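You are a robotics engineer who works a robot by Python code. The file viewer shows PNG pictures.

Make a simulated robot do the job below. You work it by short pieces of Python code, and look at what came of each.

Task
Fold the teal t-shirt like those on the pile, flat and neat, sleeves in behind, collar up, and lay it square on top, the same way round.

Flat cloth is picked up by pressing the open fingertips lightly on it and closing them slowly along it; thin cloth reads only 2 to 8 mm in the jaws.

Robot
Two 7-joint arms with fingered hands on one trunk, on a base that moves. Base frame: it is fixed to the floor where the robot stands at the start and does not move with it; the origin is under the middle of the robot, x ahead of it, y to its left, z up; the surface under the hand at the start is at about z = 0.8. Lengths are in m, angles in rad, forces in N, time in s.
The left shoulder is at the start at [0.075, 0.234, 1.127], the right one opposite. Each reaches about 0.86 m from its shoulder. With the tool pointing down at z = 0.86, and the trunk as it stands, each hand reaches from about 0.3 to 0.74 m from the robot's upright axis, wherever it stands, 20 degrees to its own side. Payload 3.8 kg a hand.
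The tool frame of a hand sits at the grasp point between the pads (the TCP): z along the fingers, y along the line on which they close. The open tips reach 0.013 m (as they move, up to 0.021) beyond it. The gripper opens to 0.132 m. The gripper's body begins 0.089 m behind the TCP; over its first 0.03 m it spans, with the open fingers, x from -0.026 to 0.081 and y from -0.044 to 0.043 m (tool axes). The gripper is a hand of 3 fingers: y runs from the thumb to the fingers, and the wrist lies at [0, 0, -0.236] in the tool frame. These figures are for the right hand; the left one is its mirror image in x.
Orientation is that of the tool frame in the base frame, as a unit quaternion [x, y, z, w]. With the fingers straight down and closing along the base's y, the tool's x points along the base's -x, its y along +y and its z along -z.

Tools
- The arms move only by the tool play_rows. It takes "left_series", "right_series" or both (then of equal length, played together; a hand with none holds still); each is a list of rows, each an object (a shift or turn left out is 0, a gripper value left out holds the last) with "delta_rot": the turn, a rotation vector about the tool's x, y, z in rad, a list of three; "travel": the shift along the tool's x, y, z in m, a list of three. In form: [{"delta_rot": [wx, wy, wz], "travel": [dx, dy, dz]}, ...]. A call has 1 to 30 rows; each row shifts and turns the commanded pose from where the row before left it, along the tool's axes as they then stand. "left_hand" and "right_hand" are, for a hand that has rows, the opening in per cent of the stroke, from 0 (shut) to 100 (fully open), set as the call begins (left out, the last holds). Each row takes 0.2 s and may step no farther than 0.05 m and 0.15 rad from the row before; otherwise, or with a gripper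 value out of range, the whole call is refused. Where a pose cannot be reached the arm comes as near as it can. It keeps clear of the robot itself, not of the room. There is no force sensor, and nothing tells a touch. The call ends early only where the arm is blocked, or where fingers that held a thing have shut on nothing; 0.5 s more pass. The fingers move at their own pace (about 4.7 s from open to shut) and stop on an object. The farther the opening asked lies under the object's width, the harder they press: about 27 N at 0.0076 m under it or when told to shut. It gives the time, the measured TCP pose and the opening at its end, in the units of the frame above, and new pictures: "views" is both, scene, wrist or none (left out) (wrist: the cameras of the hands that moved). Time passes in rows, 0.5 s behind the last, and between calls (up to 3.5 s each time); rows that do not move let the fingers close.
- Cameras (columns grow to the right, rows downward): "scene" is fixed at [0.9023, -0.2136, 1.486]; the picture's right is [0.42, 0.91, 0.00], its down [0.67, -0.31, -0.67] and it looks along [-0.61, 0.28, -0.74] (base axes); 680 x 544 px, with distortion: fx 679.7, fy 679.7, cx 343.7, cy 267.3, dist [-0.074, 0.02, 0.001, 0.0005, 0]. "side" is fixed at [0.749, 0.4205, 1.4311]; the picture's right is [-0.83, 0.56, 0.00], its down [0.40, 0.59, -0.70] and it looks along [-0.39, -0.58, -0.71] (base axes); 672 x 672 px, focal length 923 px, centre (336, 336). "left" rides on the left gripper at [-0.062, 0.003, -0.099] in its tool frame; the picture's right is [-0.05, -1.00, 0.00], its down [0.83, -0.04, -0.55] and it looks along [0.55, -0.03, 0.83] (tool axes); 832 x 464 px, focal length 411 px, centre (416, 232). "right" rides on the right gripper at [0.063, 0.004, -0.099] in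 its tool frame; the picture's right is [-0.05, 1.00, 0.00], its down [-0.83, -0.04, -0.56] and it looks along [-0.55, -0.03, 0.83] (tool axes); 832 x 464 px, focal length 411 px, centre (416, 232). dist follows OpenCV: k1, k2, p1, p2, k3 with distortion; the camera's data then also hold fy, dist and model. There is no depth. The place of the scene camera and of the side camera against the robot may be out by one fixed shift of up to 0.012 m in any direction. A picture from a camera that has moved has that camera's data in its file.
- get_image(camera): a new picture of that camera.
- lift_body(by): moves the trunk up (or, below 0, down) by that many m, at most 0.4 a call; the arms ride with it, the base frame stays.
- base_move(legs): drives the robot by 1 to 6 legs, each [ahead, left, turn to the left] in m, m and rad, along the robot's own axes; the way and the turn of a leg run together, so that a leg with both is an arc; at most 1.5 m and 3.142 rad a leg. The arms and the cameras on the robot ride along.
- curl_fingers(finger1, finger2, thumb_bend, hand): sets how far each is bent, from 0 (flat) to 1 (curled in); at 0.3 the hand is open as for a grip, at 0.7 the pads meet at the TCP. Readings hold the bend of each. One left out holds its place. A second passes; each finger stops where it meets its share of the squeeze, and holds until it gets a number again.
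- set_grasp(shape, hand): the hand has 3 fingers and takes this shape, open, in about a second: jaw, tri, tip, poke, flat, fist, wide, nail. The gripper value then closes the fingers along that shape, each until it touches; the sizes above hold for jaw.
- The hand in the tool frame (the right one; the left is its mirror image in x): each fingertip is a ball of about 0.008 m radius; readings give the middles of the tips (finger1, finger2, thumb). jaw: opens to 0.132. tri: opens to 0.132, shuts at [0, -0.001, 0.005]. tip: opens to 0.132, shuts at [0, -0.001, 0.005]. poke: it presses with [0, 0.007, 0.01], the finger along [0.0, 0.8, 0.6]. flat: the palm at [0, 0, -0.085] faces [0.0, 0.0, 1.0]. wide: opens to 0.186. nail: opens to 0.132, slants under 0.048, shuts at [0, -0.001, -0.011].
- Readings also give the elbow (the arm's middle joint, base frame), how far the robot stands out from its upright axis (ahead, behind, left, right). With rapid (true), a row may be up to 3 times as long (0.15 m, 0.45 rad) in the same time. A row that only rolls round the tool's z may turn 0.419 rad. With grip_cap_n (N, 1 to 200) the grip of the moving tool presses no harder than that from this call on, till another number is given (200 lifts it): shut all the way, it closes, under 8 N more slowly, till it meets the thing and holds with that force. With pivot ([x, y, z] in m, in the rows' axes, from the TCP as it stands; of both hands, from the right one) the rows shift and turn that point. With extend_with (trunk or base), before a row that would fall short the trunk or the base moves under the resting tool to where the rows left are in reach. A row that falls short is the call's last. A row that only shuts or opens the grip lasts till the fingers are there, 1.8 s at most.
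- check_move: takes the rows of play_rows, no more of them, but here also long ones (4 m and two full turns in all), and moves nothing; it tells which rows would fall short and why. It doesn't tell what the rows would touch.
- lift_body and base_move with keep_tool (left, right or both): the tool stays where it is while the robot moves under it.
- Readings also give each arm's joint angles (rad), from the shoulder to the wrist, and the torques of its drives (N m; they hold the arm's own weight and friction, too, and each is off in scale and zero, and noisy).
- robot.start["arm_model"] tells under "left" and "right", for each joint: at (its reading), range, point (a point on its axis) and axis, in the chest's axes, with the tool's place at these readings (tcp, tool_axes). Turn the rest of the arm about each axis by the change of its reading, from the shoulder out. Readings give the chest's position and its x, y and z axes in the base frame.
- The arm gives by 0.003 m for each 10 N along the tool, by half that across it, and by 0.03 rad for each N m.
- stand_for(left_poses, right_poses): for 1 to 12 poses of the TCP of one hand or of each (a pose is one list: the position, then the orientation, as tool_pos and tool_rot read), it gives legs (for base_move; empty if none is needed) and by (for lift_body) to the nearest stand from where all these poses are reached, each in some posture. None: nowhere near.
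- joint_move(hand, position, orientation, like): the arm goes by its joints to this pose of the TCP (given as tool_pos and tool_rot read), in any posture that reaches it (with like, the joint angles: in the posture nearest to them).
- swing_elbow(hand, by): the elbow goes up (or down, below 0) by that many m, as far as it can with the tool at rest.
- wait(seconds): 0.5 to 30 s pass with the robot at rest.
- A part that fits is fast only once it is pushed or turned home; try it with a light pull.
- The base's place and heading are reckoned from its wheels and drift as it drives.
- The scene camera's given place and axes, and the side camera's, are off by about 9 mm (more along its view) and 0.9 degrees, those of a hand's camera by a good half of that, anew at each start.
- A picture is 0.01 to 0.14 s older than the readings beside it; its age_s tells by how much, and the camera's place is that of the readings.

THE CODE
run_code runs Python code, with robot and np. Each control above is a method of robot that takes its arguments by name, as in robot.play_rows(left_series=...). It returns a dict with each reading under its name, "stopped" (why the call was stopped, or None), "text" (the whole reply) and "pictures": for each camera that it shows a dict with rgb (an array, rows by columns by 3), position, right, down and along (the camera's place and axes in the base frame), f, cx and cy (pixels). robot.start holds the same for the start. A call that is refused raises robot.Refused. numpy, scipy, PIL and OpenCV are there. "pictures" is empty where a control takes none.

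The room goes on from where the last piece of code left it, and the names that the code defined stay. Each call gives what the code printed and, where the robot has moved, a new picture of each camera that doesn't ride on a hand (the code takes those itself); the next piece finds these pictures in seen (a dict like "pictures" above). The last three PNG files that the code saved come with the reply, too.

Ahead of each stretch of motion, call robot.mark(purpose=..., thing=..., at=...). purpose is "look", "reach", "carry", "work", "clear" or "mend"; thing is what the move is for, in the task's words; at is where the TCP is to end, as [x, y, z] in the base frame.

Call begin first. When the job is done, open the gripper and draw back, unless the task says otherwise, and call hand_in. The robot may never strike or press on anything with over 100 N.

Request:
begin()

```text
The code runs in /workdir/runs/start0.
t: 0.0
left_tool_pos: [0.4675, 0.2079, 1.0421]
left_tool_rot: [-0.003, 1.0, 0.002, 0.001]
left_opening: 0.1318
left_shape: jaw
left_bend: [0.3, 0.3, 0.3]
left_fingertips: [[-0.0117, 0.0741, 0.0047], [0.0122, 0.0739, 0.0044], [0.0002, -0.0754, 0.0033]]
left_joint angles: [2.126, 1.307, -1.321, 1.848, -1.21, 1.693, -0.525]
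left_joint torques: [13.72, 2.6, 5.5, -1.6, -0.06, 0.02, -0.12]
left_elbow: [0.294, 0.4472, 1.232]
right_tool_pos: [0.5738, -0.2368, 0.9986]
right_tool_rot: [0.003, 1.0, 0.004, -0.002]
right_opening: 0.1318
right_shape: jaw
right_bend: [0.3, 0.3, 0.3]
right_fingertips: [[0.0119, 0.0733, 0.0054], [-0.0117, 0.0753, 0.0044], [-0.0004, -0.0753, 0.0033]]
right_joint angles: [1.874, 1.101, -1.112, 1.403, -1.464, 1.782, 2.323]
right_joint torques: [17.54, 4.87, 4.22, -0.65, 0.11, -0.04, 0.02]
right_elbow: [0.3408, -0.4138, 1.1689]
trunk travel left (down, up): [-0.411, 0.07]
robot x, y, heading: [0.0027, -0.0011, -0.002]
stands out: [0.62, 0.28, 0.52, 0.48]
chest position: [0.0293, 0.0001, 1.1134]
chest axes: [[0.9258, 0.0, -0.378], [0.0, 1.0, 0.0], [0.378, 0.0, 0.9258]]
at 0 s; pictures: scene, side
```

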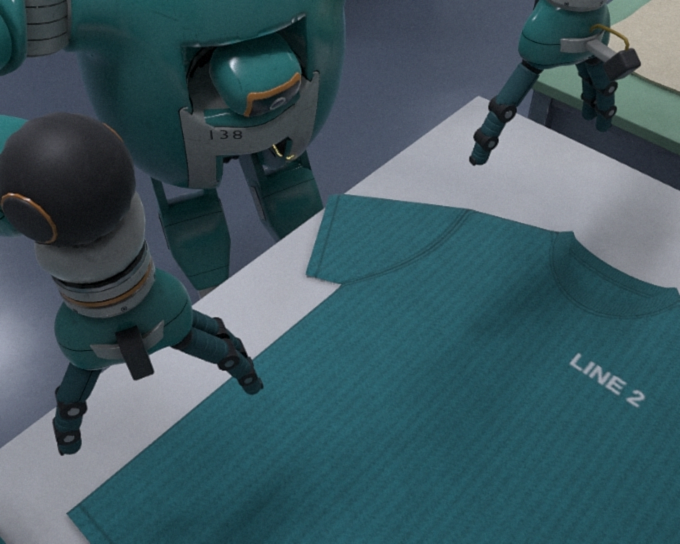

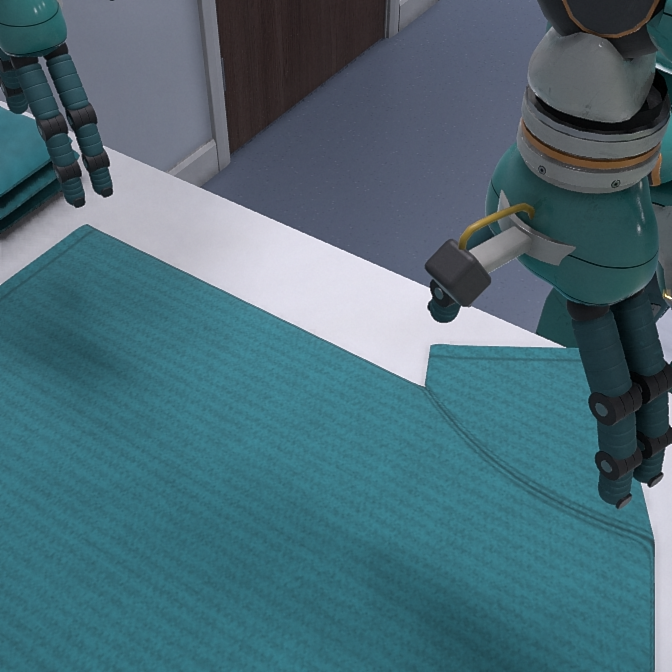

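```python
from PIL import Image
import cv2, json
print(robot.start.keys())
for k,v in robot.start.items():
    if k not in('pictures','text'): print(k, v)
P={}
for c in ['left','right','scene','side']:
    r=robot.get_image(c)
    p=r['pictures'][c]
    P[c]=p
    print(c,{k:(v if k!='rgb' else v.shape) for k,v in p.items()})
    Image.fromarray(p['rgb']).save(f'{c}0.png')
Image.fromarray(P['left']['rgb']).save('l.png');Image.fromarray(P['right']['rgb']).save('r.png')
```

```text
dict_keys(['stopped', 'text', 't', 'left_tool_pos', 'left_tool_rot', 'left_opening', 'left_shape', 'left_bend', 'left_fingertips', 'left_joint angles', 'left_joint torques', 'left_elbow', 'right_tool_pos', 'right_tool_rot', 'right_opening', 'right_shape', 'right_bend', 'right_fingertips', 'right_joint angles', 'right_joint torques', 'right_elbow', 'trunk travel left (down, up)', 'robot x, y, heading', 'stands out', 'chest position', 'chest axes', 'pictures', 'arm_model'])
stopped None
t 0.0
left_tool_pos [0.4675, 0.2079, 1.0421]
left_tool_rot [-0.003, 1.0, 0.002, 0.001]
left_opening 0.1318
left_shape jaw
left_bend [0.3, 0.3, 0.3]
left_fingertips [[-0.0117, 0.0741, 0.0047], [0.0122, 0.0739, 0.0044], [0.0002, -0.0754, 0.0033]]
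left_joint angles [2.126, 1.307, -1.321, 1.848, -1.21, 1.693, -0.525]
left_joint torques [13.72, 2.6, 5.5, -1.6, -0.06, 0.02, -0.12]
left_elbow [0.294, 0.4472, 1.232]
right_tool_pos [0.5738, -0.2368, 0.9986]
right_tool_rot [0.003, 1.0, 0.004, -0.002]
right_opening 0.1318
right_shape jaw
right_bend [0.3, 0.3, 0.3]
right_fingertips [[0.0119, 0.0733, 0.0054], [-0.0117, 0.0753, 0.0044], [-0.0004, -0.0753, 0.0033]]
right_joint angles [1.874, 1.101, -1.112, 1.403, -1.464, 1.782, 2.323]
right_joint torques [17.54, 4.87, 4.22, -0.65, 0.11, -0.04, 0.02]
right_elbow [0.3408, -0.4138, 1.1689]
trunk travel left (down, up) [-0.411, 0.07]
robot x, y, heading [0.0027, -0.0011, -0.002]
stands out [0.62, 0.28, 0.52, 0.48]
chest position [0.0293, 0.0001, 1.1134]
chest axes [[0.9258, 0.0, -0.378], [0.0, 1.0, 0.0], [0.378, 0.0, 0.9258]]
arm_model {'left': {'at': [2.12581, 1.30708, -1.32139, 1.849, -1.20916, 1.69227, -0.52552], 'range': [[-1.15192, 2.96706], [-0.40143, 2.56563], [-2.56563, 2.56563], [0.03491, 2.51327], [-2.86234, 2.86234], [-2.00713, 2.00713], [-3.00197, 3.00197]], 'point': [[0.02, 0.1739, 0.0], [0.0373, 0.2337, 0.0298], [0.0813, 0.3038, 0.0799], [0.2005, 0.447, 0.2106], [0.258, 0.3804, 0.2576], [0.3429, 0.207, 0.3183], [0.3638, 0.2072, 0.2674]], 'axis': [[0.0, -0.9553, -0.2955], [-0.527, -0.2512, 0.8119], [-0.4541, -0.7243, -0.5188], [0.688, 0.0849, -0.7207], [-0.4196, 0.8569, -0.2995], [0.7973, 0.5056, 0.3297], [-0.3799, -0.0041, 0.925]], 'slides': [False, False, False, False, False, False, False], 'tcp': [0.4327, 0.208, 0.0996], 'tool_axes': [[-0.925, -0.0045, -0.3799], [-0.0057, 1.0, 0.0021], [0.3799, 0.0041, -0.925]]}, 'right': {'at': [1.87448, 1.10165, -1.11108, 1.4029, -1.46468, 1.78128, 2.32251], 'range': [[-1.15192, 2.96706], [-0.40143, 2.56563], [-2.56563, 2.56563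], [0.03491, 2.51327], [-2.86234, 2.86234], [-2.00713, 2.00713], [-3.00197, 3.00197]], 'point': [[0.02, -0.1739, 0.0], [0.0395, -0.2351, 0.0253], [0.1037, -0.2955, 0.0651], [0.2677, -0.4136, 0.1698], [0.3405, -0.3726, 0.2243], [0.459, -0.2386, 0.3188], [0.4796, -0.2382, 0.2679]], 'axis': [[0.0, -0.9553, 0.2955], [0.2991, -0.282, -0.9116], [0.6637, -0.6249, 0.4111], [-0.5722, -0.0703, 0.8171], [0.5858, 0.6622, 0.4673], [-0.6313, 0.7344, -0.2493], [0.3746, 0.0073, -0.9272]], 'slides': [False, False, False, False, False, False, False], 'tcp': [0.5475, -0.2368, 0.0997], 'tool_axes': [[-0.9272, 0.0058, -0.3745], [0.0026, 1.0, 0.0089], [0.3746, 0.0073, -0.9272]]}}
Traceback (most recent call last):
  File "code1", line 9, in <module>
    r=robot.get_image(c)
TypeError: Robot.__getattr__.<locals>.call() takes 0 positional arguments but 1 was given
at 0 s; pictures: none, as the robot has not moved
```

```python
P={}
for c in ['scene','side','left','right']:
    r=robot.get_image(camera=c)
    p=r['pictures'][c]
    P[c]=p
    print(c,{k:(v if k!='rgb' else v.shape) for k,v in p.items()})
    Image.fromarray(p['rgb']).save(f'{c}0.png')
P0=P
```

```text
scene {'position': array([ 0.9023, -0.2136,  1.486 ]), 'right': array([0.4209, 0.9071, 0.    ]), 'down': array([ 0.6722, -0.3119, -0.6715]), 'along': array([-0.6091,  0.2827, -0.741 ]), 'f': 679.7, 'cx': 343.7, 'cy': 267.3, 'fy': 679.7, 'dist': array([-0.074 ,  0.02  ,  0.001 ,  0.0005,  0.    ]), 'model': 'radial', 'age_s': 0.073, 'rgb': (544, 680, 3)}
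side {'position': array([0.749 , 0.4205, 1.4311]), 'right': array([-0.8263,  0.5632,  0.    ]), 'down': array([ 0.4021,  0.5899, -0.7003]), 'along': array([-0.3944, -0.5786, -0.7139]), 'f': 923.2, 'cx': 336.0, 'cy': 336.0, 'age_s': 0.093, 'rgb': (672, 672, 3)}
left {'position': array([0.5309, 0.2111, 1.1416]), 'right': array([ 0.0574, -0.9983, -0.0039]), 'down': array([-0.8314, -0.0499,  0.5534]), 'along': array([-0.5526, -0.0286, -0.8329]), 'f': 410.9, 'cx': 416.0, 'cy': 232.0, 'age_s': 0.082, 'rgb': (464, 832, 3)}
right {'position': array([ 0.5116, -0.234 ,  1.0975]), 'right': array([0.0566, 0.9984, 0.007 ]), 'down': array([ 0.8325, -0.0511,  0.5517]), 'along': array([ 0.5512, -0.0254, -0.834 ]), 'f': 410.9, 'cx': 416.0, 'cy': 232.0, 'age_s': 0.081, 'rgb': (464, 832, 3)}
at 0 s; pictures: side0.png, left0.png, right0.png
```

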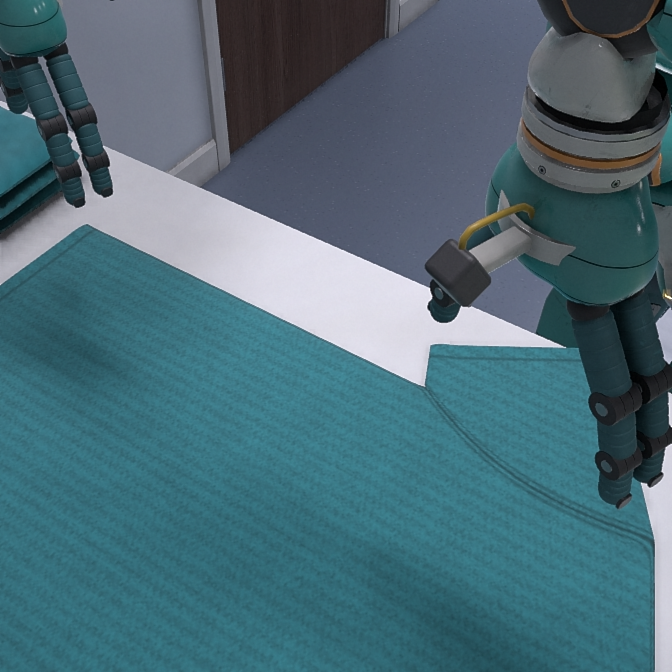

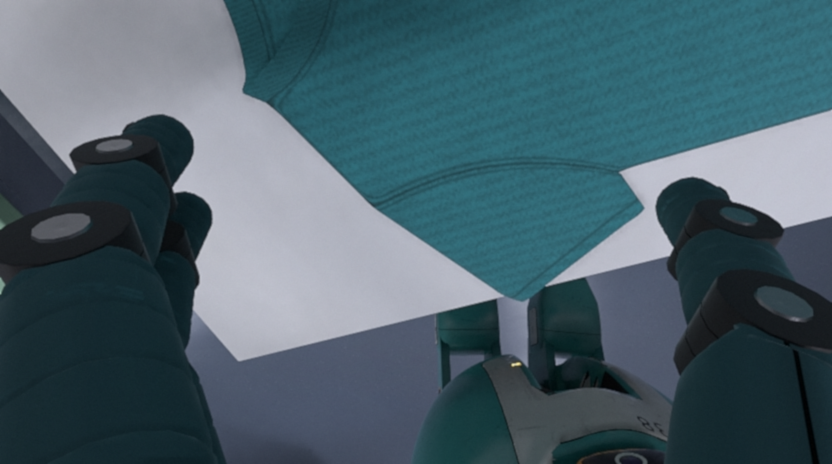

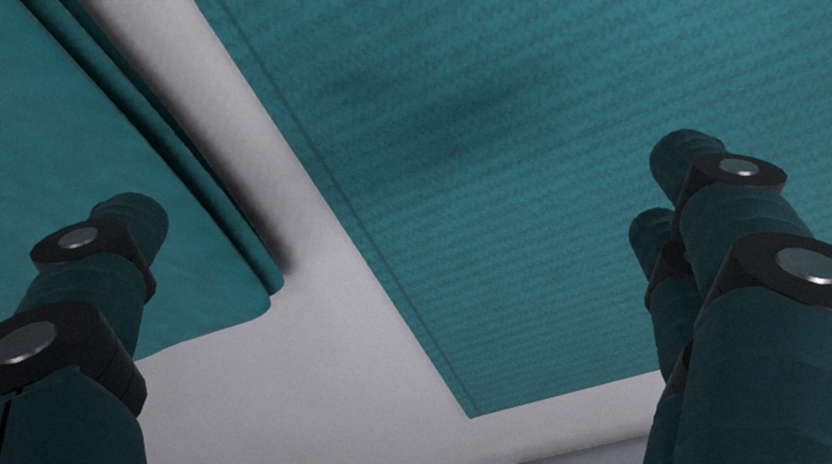

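```python
def proj(p,X):
    X=np.asarray(X,float); d=X-np.array(p['position'])
    z=d@np.array(p['along']); x=d@np.array(p['right'])/z; y=d@np.array(p['down'])/z
    if 'dist' in p and p['dist'] is not None:
        k1,k2,p1,p2,k3=p['dist']; r2=x*x+y*y
        r2c=np.minimum(r2,1.5)
        s=1+k1*r2c+k2*r2c**2+k3*r2c**3
        x,y=x*s+2*p1*x*y+p2*(r2+2*x*x), y*s+p1*(r2+2*y*y)+2*p2*x*y
    u=p['cx']+p['f']*x; v=p['cy']+p.get('fy',p['f'])*y
    u=np.where(z>0.01,u,-1e4)
    return np.stack([u,v],-1)
def ray(p,u,v):
    x=(u-p['cx'])/p['f']; y=(v-p['cy'])/p.get('fy',p['f'])
    if 'dist' in p and p['dist'] is not None:
        q=cv2.undistortPoints(np.array([[[x,y]]],float),np.eye(3),np.array(p['dist'],float))[0,0]; x,y=q
    d=np.array(p['along'])+x*np.array(p['right'])+y*np.array(p['down'])
    return np.array(p['position']),d/np.linalg.norm(d)
def bp(p,u,v,z=0.8):
    o,d=ray(p,u,v); return o+d*(z-o[2])/d[2]
def tri(obs):
    A=np.zeros((3,3));b=np.zeros(3)
    for p,u,v in obs:
        o,d=ray(p,u,v);M=np.eye(3)-np.outer(d,d);A+=M;b+=M@o
    X=np.linalg.solve(A,b)
    return X,[np.round(proj(p,X)-[u,v],1) for p,u,v in obs]
def ortho(p,z=0.8,xr=(0.1,1.2),yr=(-0.9,0.6),s=700,grid=True):
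    # up = +x, left = +y
    xs=np.arange(xr[1],xr[0],-1/s); ys=np.arange(yr[1],yr[0],-1/s)
    Y,X=np.meshgrid(ys,xs); G=np.stack([X,Y,np.full_like(X,z)],-1)
    uv=proj(p,G).astype(np.float32)
    im=cv2.remap(np.ascontiguousarray(p['rgb']),uv[...,0],uv[...,1],cv2.INTER_LINEAR)
    if grid: im=addgrid(im,xr,yr,s)
    return im
def addgrid(im,xr,yr,s,st=0.1):
    im=im.copy(); ov=im.copy()
    for x in np.arange(np.ceil(xr[0]/st)*st,xr[1],st):
        r=int(round((xr[1]-x)*s)); cv2.line(ov,(0,r),(im.shape[1],r),(255,255,0),1)
    for y in np.arange(np.ceil(yr[0]/st)*st,yr[1],st):
        c=int(round((yr[1]-y)*s)); cv2.line(ov,(c,0),(c,im.shape[0]),(255,255,0),1)
    im=cv2.addWeighted(im,0.7,ov,0.3,0)
    for x in np.arange(np.ceil(xr[0]/st)*st,xr[1],st):
        r=int(round((xr[1]-x)*s)); cv2.putText(im,f'{x:.2f}',(2,r-2),0,0.4,(255,255,0),1)
    for y in np.arange(np.ceil(yr[0]/st)*st,yr[1],st):
        c=int(round((yr[1]-y)*s)); cv2.putText(im,f'{y:.2f}',(c+2,12),0,0.4,(255,255,0),1)
    return im
O={c:ortho(P[c],grid=False) for c in P}
m=O['scene'].copy()
for c in ['side','right','left']:
    e=m.sum(-1)==0; m[e]=O[c][e]
Image.fromarray(addgrid(m,(0.1,1.2),(-0.9,0.6),700)).save('m.png')
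Image.fromarray(np.vstack([np.hstack([ortho(P['scene'],s=450),ortho(P['side'],s=450)]),np.hstack([ortho(P['left'],s=450),ortho(P['right'],s=450)])])).save('o.png')
Image.fromarray(P['scene']['rgb']).resize((1360,1088),Image.LANCZOS).save('s.png')
```

```text
at 0 s; pictures: m.png, o.png, s.png
```

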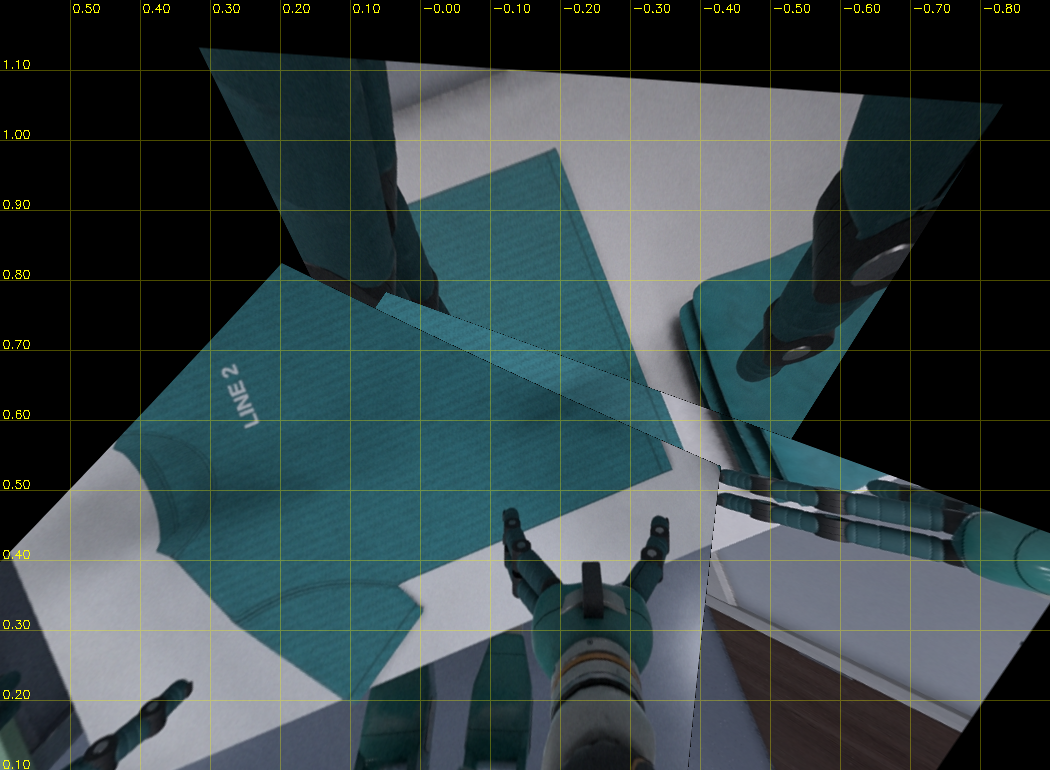

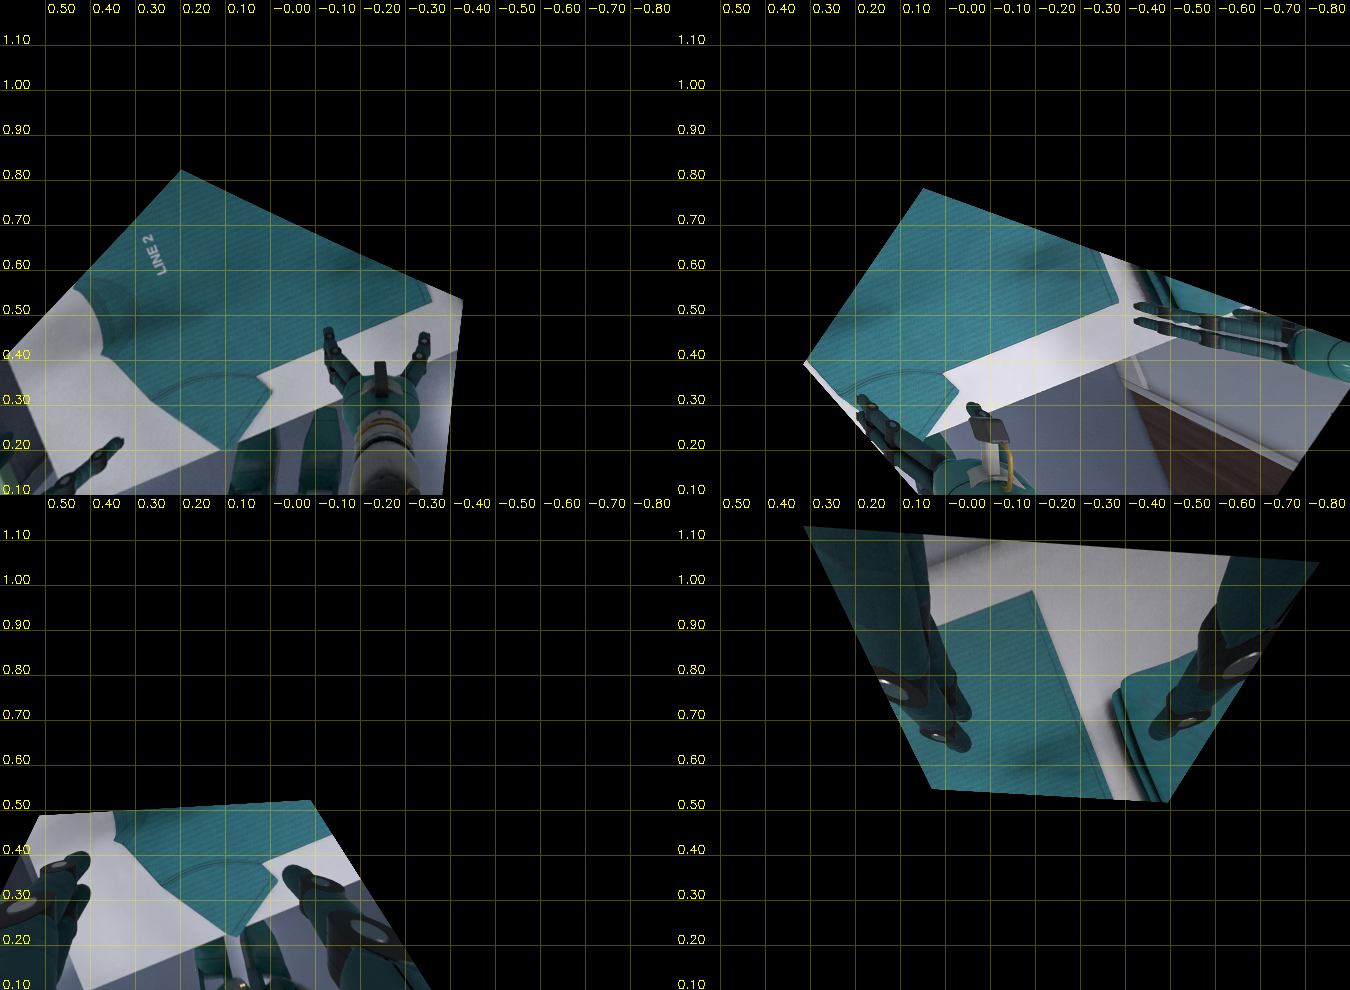

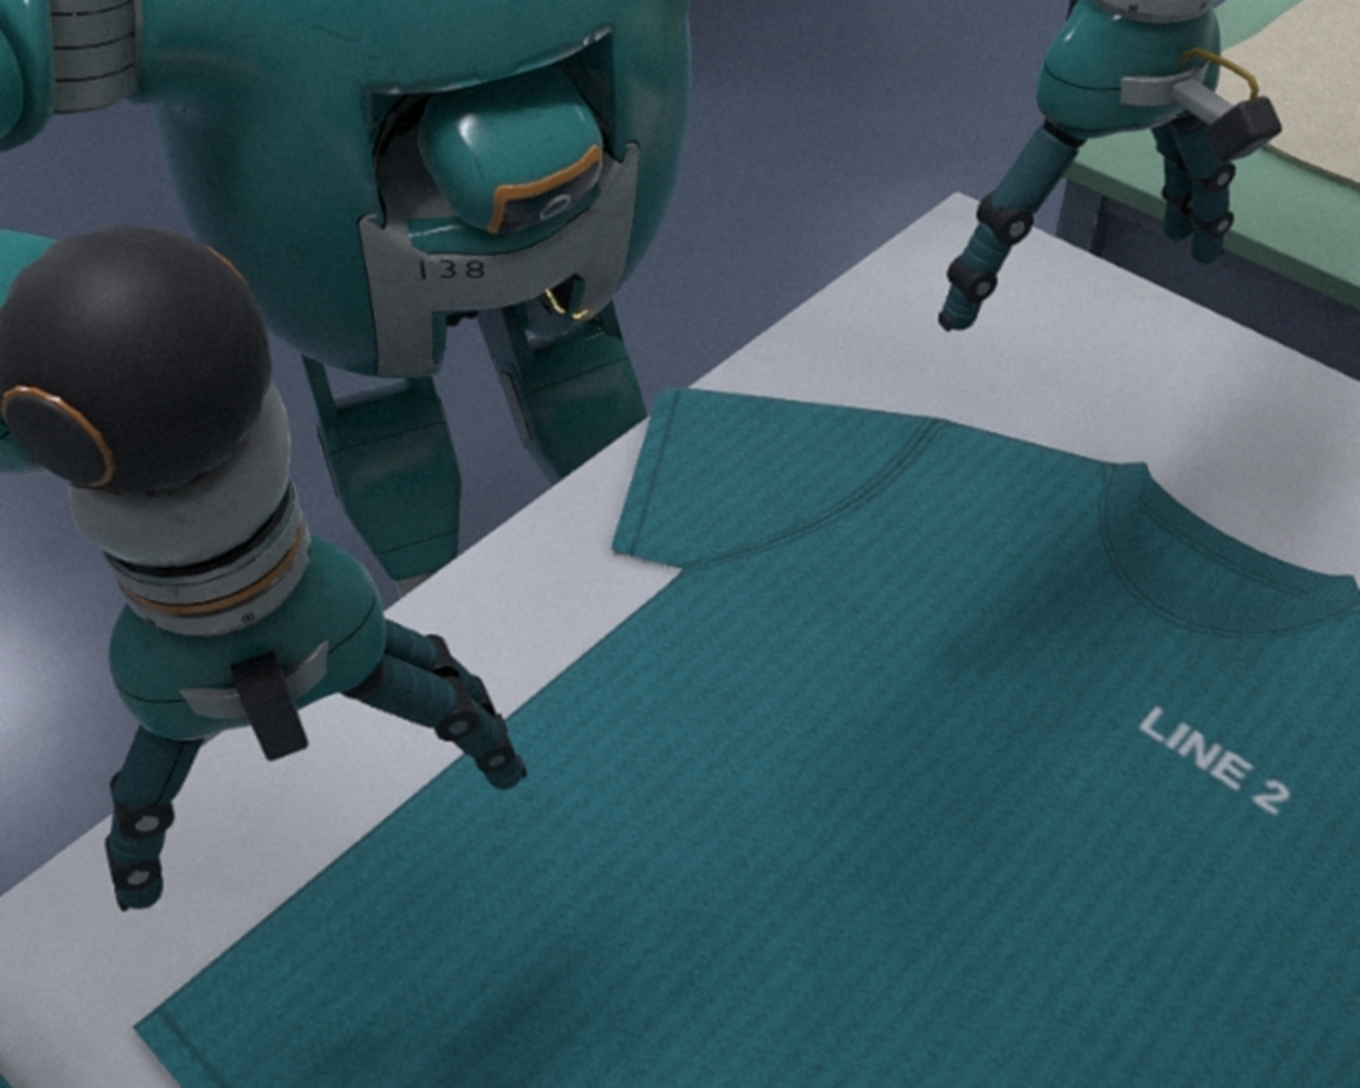

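```python
def crop(p,u,v,h=20,k=8):
    im=np.pad(p['rgb'],((h,h),(h,h),(0,0)))
    c=im[int(v):int(v)+2*h,int(u):int(u)+2*h]
    c=cv2.resize(c,None,fx=k,fy=k,interpolation=cv2.INTER_CUBIC)
    cv2.drawMarker(c,(int((h+u-int(u)+0.5)*k),int((h+v-int(v)+0.5)*k)),(255,0,0),cv2.MARKER_CROSS,14,1)
    return c
F={'armpit':{'scene':(341,284),'side':(425,387),'left':(620,172)},
'cuff_lo':{'scene':(306,275),'side':(431,344.5),'left':(644,208)},
'hem_near':{'scene':(67,513),'side':(87,224)},
'shoulder':{'scene':(470,209),'side':(654,540),'left':(376,208)},
'collar':{'scene':(572,231),'left':(243,92)},
'tcorner':{'scene':(479,96),'left':(239,361)},
}
rows=[]
for k,v in F.items():
    X,e=tri([(P[c],*uv) for c,uv in v.items()])
    print(k,X.round(4),e,{c:bp(P[c],*uv).round(3)[:2] for c,uv in v.items()})
    cs=[crop(P[c],*uv,k=5) for c,uv in v.items()]
    while len(cs)<3: cs.append(np.zeros_like(cs[0]))
    rows.append(np.vstack(cs))
Image.fromarray(np.hstack(rows)).save('c.png')
print(bp(P['right'],470,418), bp(P['right'],195,0), bp(P['right'],660,370))
for c,a_,b_ in [('scene',(479,96),(0,446)),('side',(112,148),(565,346)),('left',(239,361),(664,258)),('scene',(341,284),(67,513)),('side',(425,387),(87,224))]:
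    A=bp(P[c],*a_);B=bp(P[c],*b_);d=A-B
    print(c,A.round(3),B.round(3),np.degrees(np.arctan2(-d[0],d[1]))%180)
```

```text
armpit [0.385  0.0253 0.8215] [array([1.9, 1.9]), array([0.4, 3.2]), array([3.9, 5.7])] {'scene': array([0.364, 0.032]), 'side': array([0.37 , 0.008]), 'left': array([0.381, 0.018])}
cuff_lo [ 0.3505 -0.0099  0.8215] [array([1.3, 1.3]), array([0.3, 5.5]), array([5.3, 6.2])] {'scene': array([ 0.33 , -0.004]), 'side': array([ 0.332, -0.031]), 'left': array([ 0.345, -0.017])}
hem_near [ 0.5383 -0.3553  0.8209] [array([-1.3, -2.6]), array([-1.8,  2.2])] {'scene': array([ 0.53 , -0.359]), 'side': array([ 0.528, -0.384])}
shoulder [0.3435 0.2416 0.8322] [array([-0. ,  2.5]), array([-5. , -2.5]), array([-5.6,  4.7])] {'scene': array([0.311, 0.267]), 'side': array([0.32 , 0.236]), 'left': array([0.33 , 0.239])}
collar [0.4502 0.3278 0.8549] [array([-1.9, -0.5]), array([-3.1, -2.9])] {'scene': array([0.413, 0.377]), 'left': array([0.433, 0.348])}
tcorner [0.131  0.3933 0.8406] [array([0.8, 6. ]), array([-2.4,  9.1])] {'scene': array([0.066, 0.441]), 'left': array([0.095, 0.412])}
[ 0.98868631 -0.19183536  0.8       ] [ 0.5247286  -0.37211082  0.8       ] [0.91057256 0.01999844 0.8       ]
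scene [0.066 0.441 0.8  ] [ 0.421 -0.415  0.8  ] 22.549251275222
side [ 0.444 -0.502  0.8  ] [0.229 0.042 0.8  ] 21.619379292978948
left [0.095 0.412 0.8  ] [ 0.287 -0.06   0.8  ] 22.170777977263814
scene [0.364 0.032 0.8  ] [ 0.53  -0.359  0.8  ] 23.004478339842894
side [0.37  0.008 0.8  ] [ 0.528 -0.384  0.8  ] 21.90727252196471
at 0 s; pictures: c.png
```

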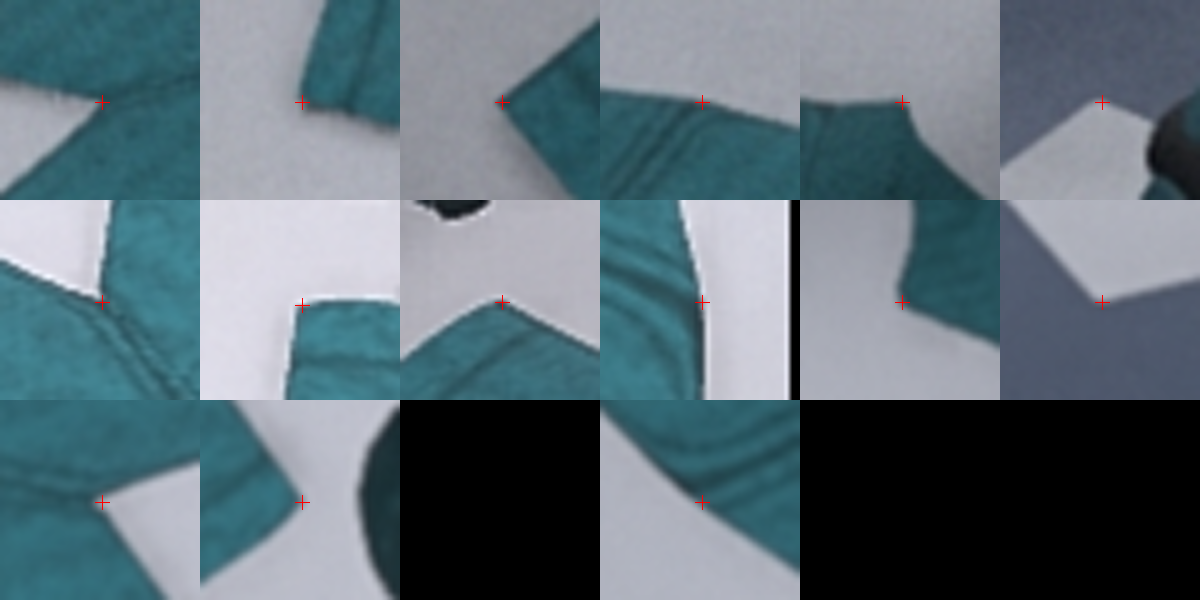

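```python
from scipy.spatial.transform import Rotation as Rot, Slerp
TH=0.387
A_=np.array([np.cos(TH),np.sin(TH),0]);B_=np.array([-np.sin(TH),np.cos(TH),0]);U_=np.array([0,0,1.])
RT=np.stack([A_,B_,U_],1)   # table frame -> base
def W(a,b,z): return RT@np.array([a,b,z],float)
def T(p): return np.asarray(p)@RT
LOG=[]
def rd(r):
    global last
    last=r; LOG.append(r)
    print('t',r['t'],'stopped',r['stopped'],'base',r['robot x, y, heading'],'chest',T(r['chest position']).round(3))
    for h in('left','right'):
        R=Rot.from_quat(r[h+'_tool_rot']).as_matrix()
        print(h,T(r[h+'_tool_pos']).round(4),'z',T(R[:,2]).round(2),'y',T(R[:,1]).round(2),'open',r[h+'_opening'],'q',r[h+'_joint angles'],'tau',r[h+'_joint torques'])
    return r
x0,y0,h0=robot.start['robot x, y, heading']
tg=W(-0.01,-0.17,0)[:2]-[x0,y0]; th=TH-h0
c,s=np.cos(h0),np.sin(h0); tg=np.array([[c,s],[-s,c]])@tg
M=np.array([[np.sin(th),-(1-np.cos(th))],[1-np.cos(th),np.sin(th)]])/th
uv=np.linalg.solve(M,tg); print(uv)
robot.mark(purpose='reach',thing='teal t-shirt',at=W(0.56,-0.41,1.0).tolist())
r=rd(robot.base_move(legs=[[float(uv[0]),float(uv[1]),float(th)]]))
print(r['text'])
P1={c:robot.get_image(camera=c)['pictures'][c] for c in ['scene','side','left','right']}
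Image.fromarray(np.vstack([P1['left']['rgb'],P1['right']['rgb']])).save('w.png')
```

```text
[ 0.02073629 -0.16818952]
t 2.3 stopped None base [0.0564, -0.1609, 0.393] chest [ 0.019 -0.168  1.113]
left [0.4565 0.0412 1.0422] z [ 0.  0. -1.] y [-0.01  1.    0.  ] open 0.1318 q [2.126, 1.307, -1.321, 1.848, -1.21, 1.693, -0.525] tau [13.61, 2.02, 5.31, -1.8, -0.06, 0.04, -0.03]
right [ 0.5641 -0.4033  0.999 ] z [-0.    0.01 -1.  ] y [0.   1.   0.01] open 0.1318 q [1.874, 1.101, -1.112, 1.403, -1.464, 1.782, 2.323] tau [17.32, 5.48, 4.58, -0.62, -0.01, 0.03, 0.0]
t: 2.3
left_tool_pos: [0.4072, 0.2104, 1.0422]
left_tool_rot: [-0.196, 0.981, 0.002, 0.0]
left_opening: 0.1318
left_shape: jaw
left_bend: [0.3, 0.3, 0.3]
left_fingertips: [[-0.0117, 0.0741, 0.0047], [0.0122, 0.0739, 0.0044], [0.0002, -0.0754, 0.0033]]
left_joint angles: [2.126, 1.307, -1.321, 1.848, -1.21, 1.693, -0.525]
left_joint torques: [13.61, 2.02, 5.31, -1.8, -0.06, 0.04, -0.03]
left_elbow: [0.157, 0.365, 1.2319]
right_tool_pos: [0.6746, -0.1606, 0.999]
right_tool_rot: [-0.191, 0.982, 0.003, -0.002]
right_opening: 0.1318
right_shape: jaw
right_bend: [0.3, 0.3, 0.3]
right_fingertips: [[0.0119, 0.0733, 0.0054], [-0.0117, 0.0753, 0.0044], [-0.0004, -0.0753, 0.0033]]
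right_joint angles: [1.874, 1.101, -1.112, 1.403, -1.464, 1.782, 2.323]
right_joint torques: [17.32, 5.48, 4.58, -0.62, -0.01, 0.03, 0.0]
right_elbow: [0.527, -0.413, 1.1688]
trunk travel left (down, up): [-0.411, 0.07]
robot x, y, heading: [0.0564, -0.1609, 0.393]
stands out: [0.62, 0.28, 0.52, 0.48]
chest position: [0.0811, -0.1489, 1.1133]
chest axes: [[0.8563, 0.352, -0.3779], [-0.3804, 0.9248, -0.0007], [0.3493, 0.1443, 0.9258]]
at 2 s; pictures: scene, side, w.png
```

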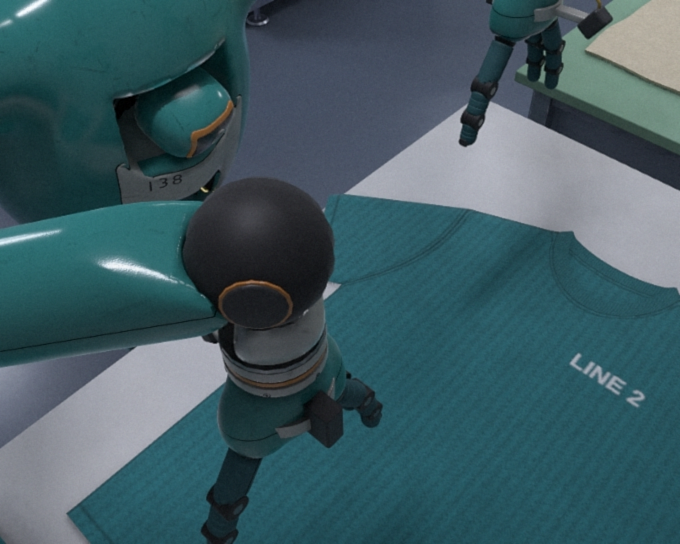

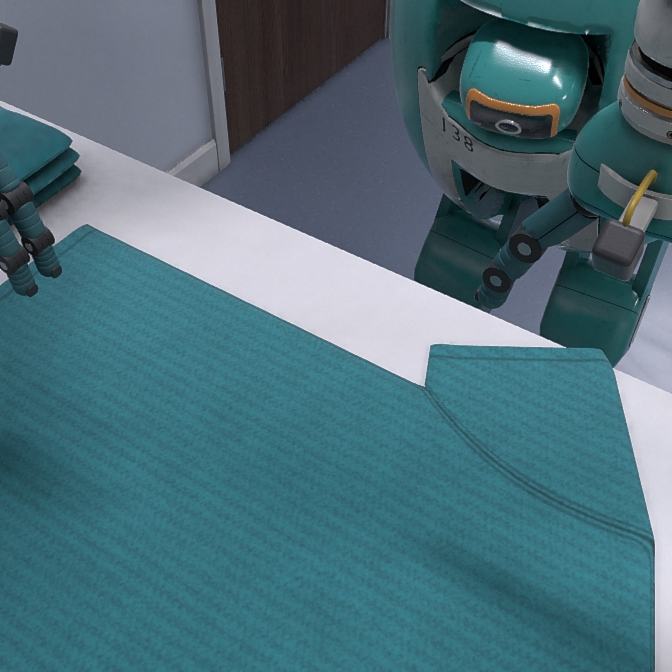

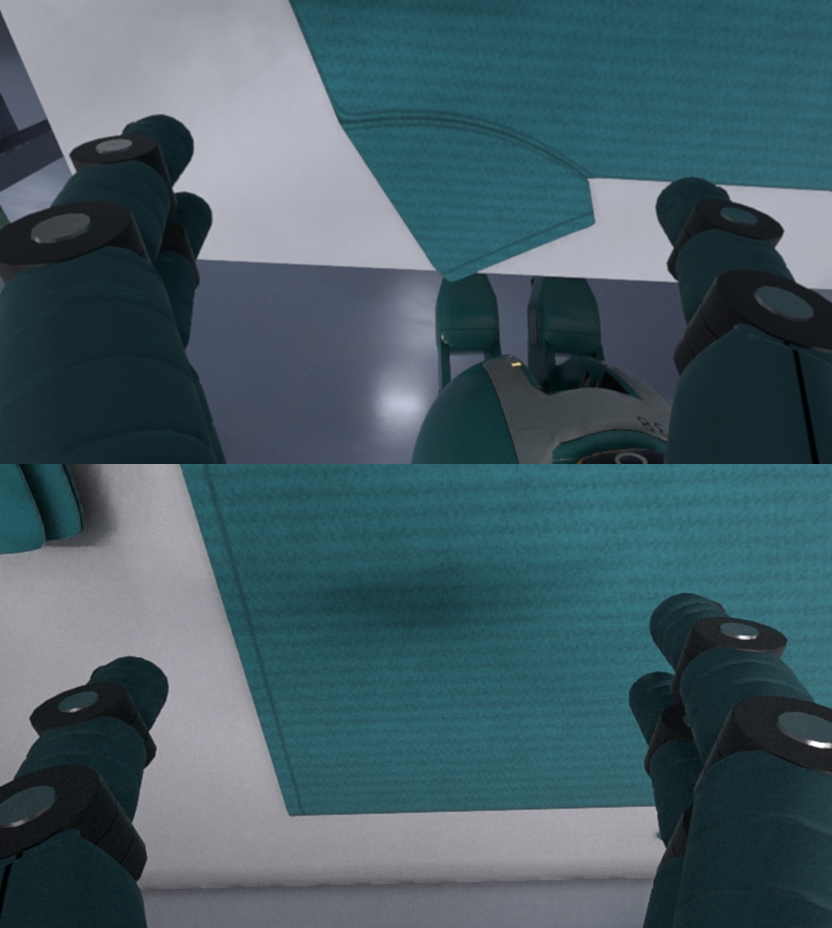

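```python
def Rz(t): return Rot.from_rotvec([0,0,t]).as_matrix()
def Rax(ax,t): return Rot.from_rotvec(np.array(ax,float)/np.linalg.norm(ax)*t).as_matrix()
R0=np.array([[-1,0,0],[0,1,0],[0,0,-1.]])      # tool down, y along +b (table frame)
R90=Rz(np.pi/2)@R0                              # x=-b, y=-a
def meas(h,r=None):
    r=r or last
    return T(r[h+'_tool_pos']), RT.T@Rot.from_quat(r[h+'_tool_rot']).as_matrix()
CMD={h:meas(h) for h in('left','right')}
def torows(start,poses):
    p,R=start; rows=[]
    for q,S in poses:
        rows.append({'travel':(R.T@(np.array(q)-p)).tolist(),'delta_rot':Rot.from_matrix(R.T@S).as_rotvec().tolist()})
        p,R=np.array(q,float),S
    return rows
def ease(n,k=1.0):
    t=np.arange(1,n+1)/n
    return (1-k)*t+k*(t*t*(3-2*t))
def seg(start,end,n,k=0.6,via=None):
    p,R=start;q,S=end;p=np.array(p,float);q=np.array(q,float)
    w=Rot.from_matrix(R.T@S).as_rotvec();out=[]
    for s in ease(n,k):
        x=p+(q-p)*s if via is None else (1-s)**2*p+2*s*(1-s)*np.array(via)+s*s*q
        out.append((x,R@Rot.from_rotvec(w*s).as_matrix()))
    return out
def mk(L,Rr):
    kw={}
    if L: kw['left_series']=torows(CMD['left'],L)
    if Rr: kw['right_series']=torows(CMD['right'],Rr)
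    for k,v in kw.items():
        print(k,len(v),'max step',round(max(np.linalg.norm(x['travel']) for x in v),4),round(max(np.linalg.norm(x['delta_rot']) for x in v),3))
    return kw
def check(L=None,Rr=None):
    r=robot.check_move(**mk(L,Rr)); print(r['text'][:1500]); return r
def play(L=None,Rr=None,lh=None,rh=None,**ex):
    kw=mk(L,Rr)
    if lh is not None: kw['left_hand']=lh
    if rh is not None: kw['right_hand']=rh
    r=robot.play_rows(**kw,**ex); rd(r)
    for h,S in(('left',L),('right',Rr)):
        if S:
            CMD[h]=(np.array(S[-1][0],float),S[-1][1]); m=meas(h,r)
            print(h,'err mm',((m[0]-CMD[h][0])*1000).round(1),'rot',Rot.from_matrix(m[1]@CMD[h][1].T).as_rotvec().round(3),'tips',r[h+'_fingertips'])
    return r
def pics(cs=('scene','side','left','right'),name='w.png'):
    Q={c:robot.get_image(camera=c)['pictures'][c] for c in cs}
    if 'left' in Q and 'right' in Q: Image.fromarray(np.vstack([Q['left']['rgb'],Q['right']['rgb']])).save(name)
    return Q
Lp=seg(CMD['left'],((0.50,0.21,1.06),R90),16)
Rp=seg(CMD['right'],((0.45,-0.80,1.15),Rax([1,0,0],-0.42)@R90),16)
print(Rp[-1][1].round(2))
check(Lp,Rp)
```

```text
[[-0.   -1.    0.  ]
 [-0.91  0.   -0.41]
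 [ 0.41 -0.   -0.91]]
left_series 16 max step 0.0142 0.127
right_series 16 max step 0.0356 0.131
every row is in reach
left fingertips at the last pose, as now bent (base frame): [[0.311, 0.365, 1.055], [0.32, 0.343, 1.055], [0.453, 0.411, 1.056]]
right fingertips at the last pose, as now bent (base frame): [[0.656, -0.611, 1.15], [0.648, -0.591, 1.14], [0.79, -0.544, 1.146]]
at 2 s; pictures: scene, side
```

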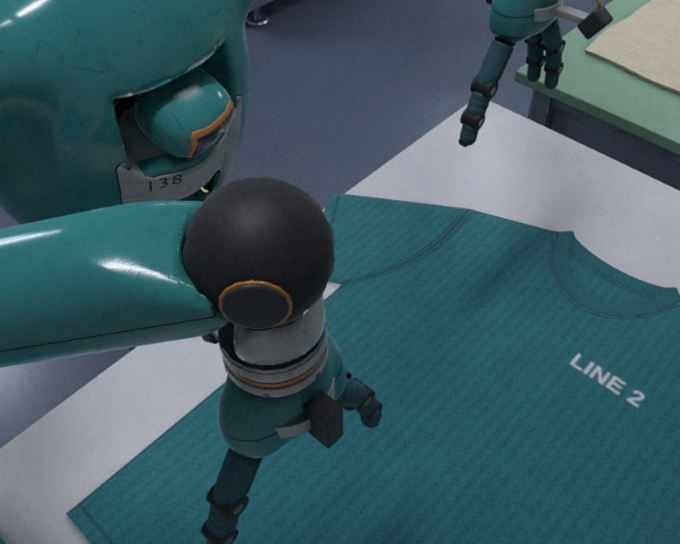

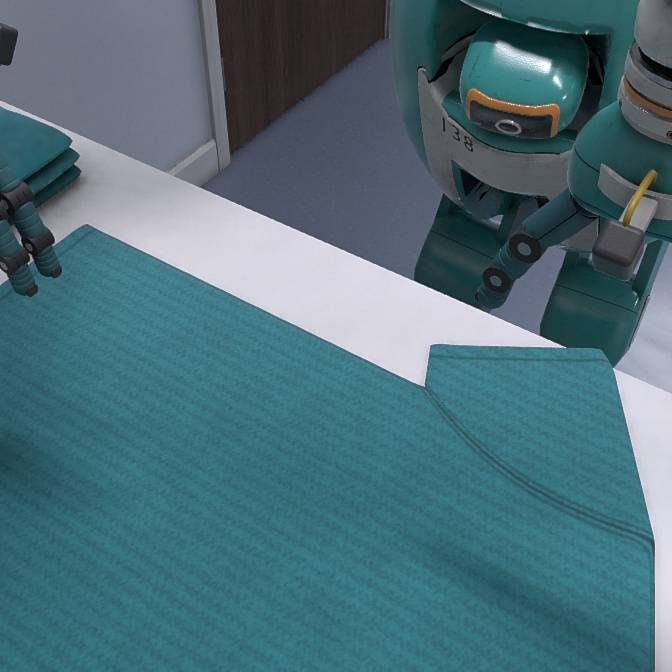

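```python
robot.mark(purpose='look',thing='pile of folded t-shirts',at=W(0.45,-0.80,1.15).tolist())
r=play(Lp,Rp)
P2=pics()
```

```text
left_series 16 max step 0.0142 0.127
right_series 16 max step 0.0356 0.131
t 6.0 stopped None base [0.0566, -0.1613, 0.393] chest [ 0.019 -0.169  1.114]
left [0.4997 0.2095 1.0597] z [-0.  0. -1.] y [-1. -0.  0.] open 0.1318 q [2.114, 1.515, -1.414, 1.522, -1.265, 1.77, 0.494] tau [12.34, 1.85, 5.36, -1.72, -0.03, -0.04, -0.06]
right [ 0.4507 -0.8015  1.1501] z [-0.   -0.4  -0.92] y [-1.  0.  0.] open 0.1318 q [2.265, 1.698, -1.478, 1.203, -1.819, 1.955, -0.154] tau [9.75, -1.69, 3.51, -0.93, -0.51, -0.01, -0.01]
left err mm [-0.3 -0.5 -0.3] rot [0.001 0.003 0.   ] tips [[-0.0117, 0.0741, 0.0047], [0.0122, 0.0739, 0.0044], [0.0002, -0.0754, 0.0033]]
right err mm [ 0.7 -1.5  0.1] rot [ 0.005  0.    -0.   ] tips [[0.0119, 0.0733, 0.0054], [-0.0117, 0.0753, 0.0044], [-0.0004, -0.0753, 0.0033]]
at 6 s; pictures: scene, side, w.png
```

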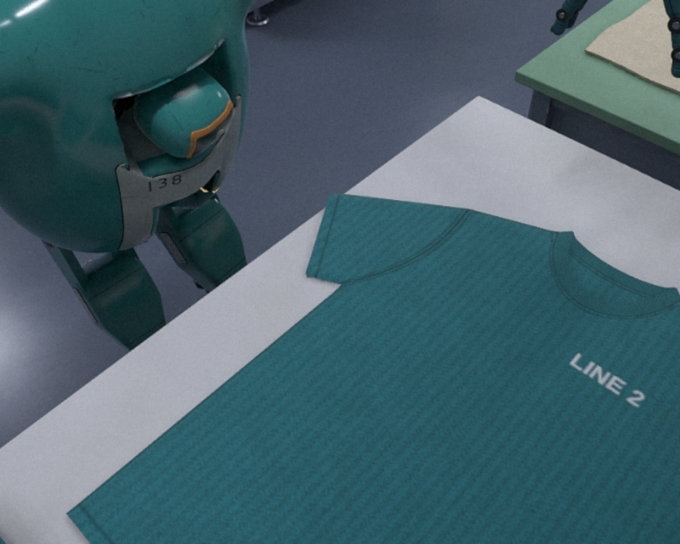

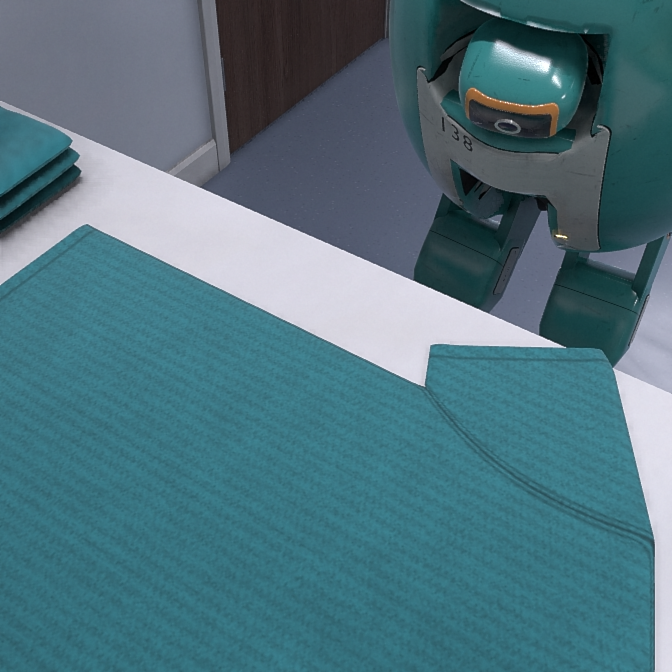

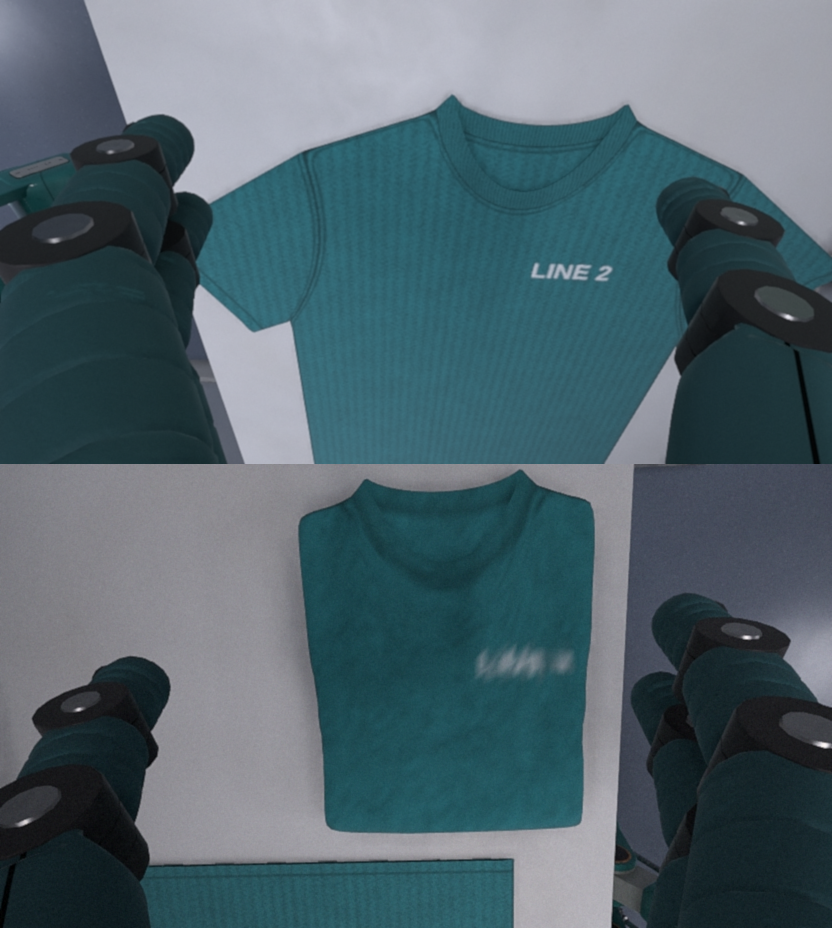

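```python
IM={'S':P2['scene'],'D':P2['side'],'L0':P0['left'],'R0':P0['right'],'L1':P1['left'],'R1':P1['right'],'L2':P2['left'],'R2':P2['right']}
F={'armpit':{'S':(341,284),'D':(425,387),'L0':(620,172),'L1':(589,178),'L2':(291,320)},
'cuff_lo':{'S':(306,275.5),'D':(431,344.5),'L0':(644,208),'L1':(595,222),'L2':(253,331)},
'hem_near':{'S':(66.5,513),'D':(87,224),'R2':(513,395)},
'hem_far':{'R0':(470,418),'R1':(289,351)},
'collarN':{'S':(572,231),'L0':(243,92),'L2':(453,94)},
'collarF':{'S':(676,288),'L2':(628,104)},
'tcorner':{'S':(478,96),'L0':(239,361)},
'Lbot':{'S':(570,364),'L2':(531,277)},
'pileN':{'D':(72,141),'R2':(580,362)},
'pileF':{'R0':(268,310),'R1':(43,83),'R2':(328,364)},
}
def sheet(F,name='c.png',h=12,k=8):
    cols=[]
    for kk,v in F.items():
        cs=[]
        for c,uv in v.items():
            im=crop(IM[c],*uv,h=h,k=k).copy(); cv2.putText(im,kk+' '+c,(2,12),0,0.45,(255,255,0),1); cs.append(im)
        while len(cs)<max(len(x) for x in F.values()): cs.append(np.zeros_like(cs[0]))
        cols.append(np.vstack(cs))
    Image.fromarray(np.hstack(cols)).save(name)
sheet(F,h=12,k=6)
Image.fromarray(P2['right']['rgb'][:, 200:700]).resize((1250,1160),Image.LANCZOS).save('p.png')
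Image.fromarray(P2['left']['rgb']).resize((1664,928),Image.LANCZOS).save('l.png')
```

```text
at 6 s; pictures: c.png, p.png, l.png
```

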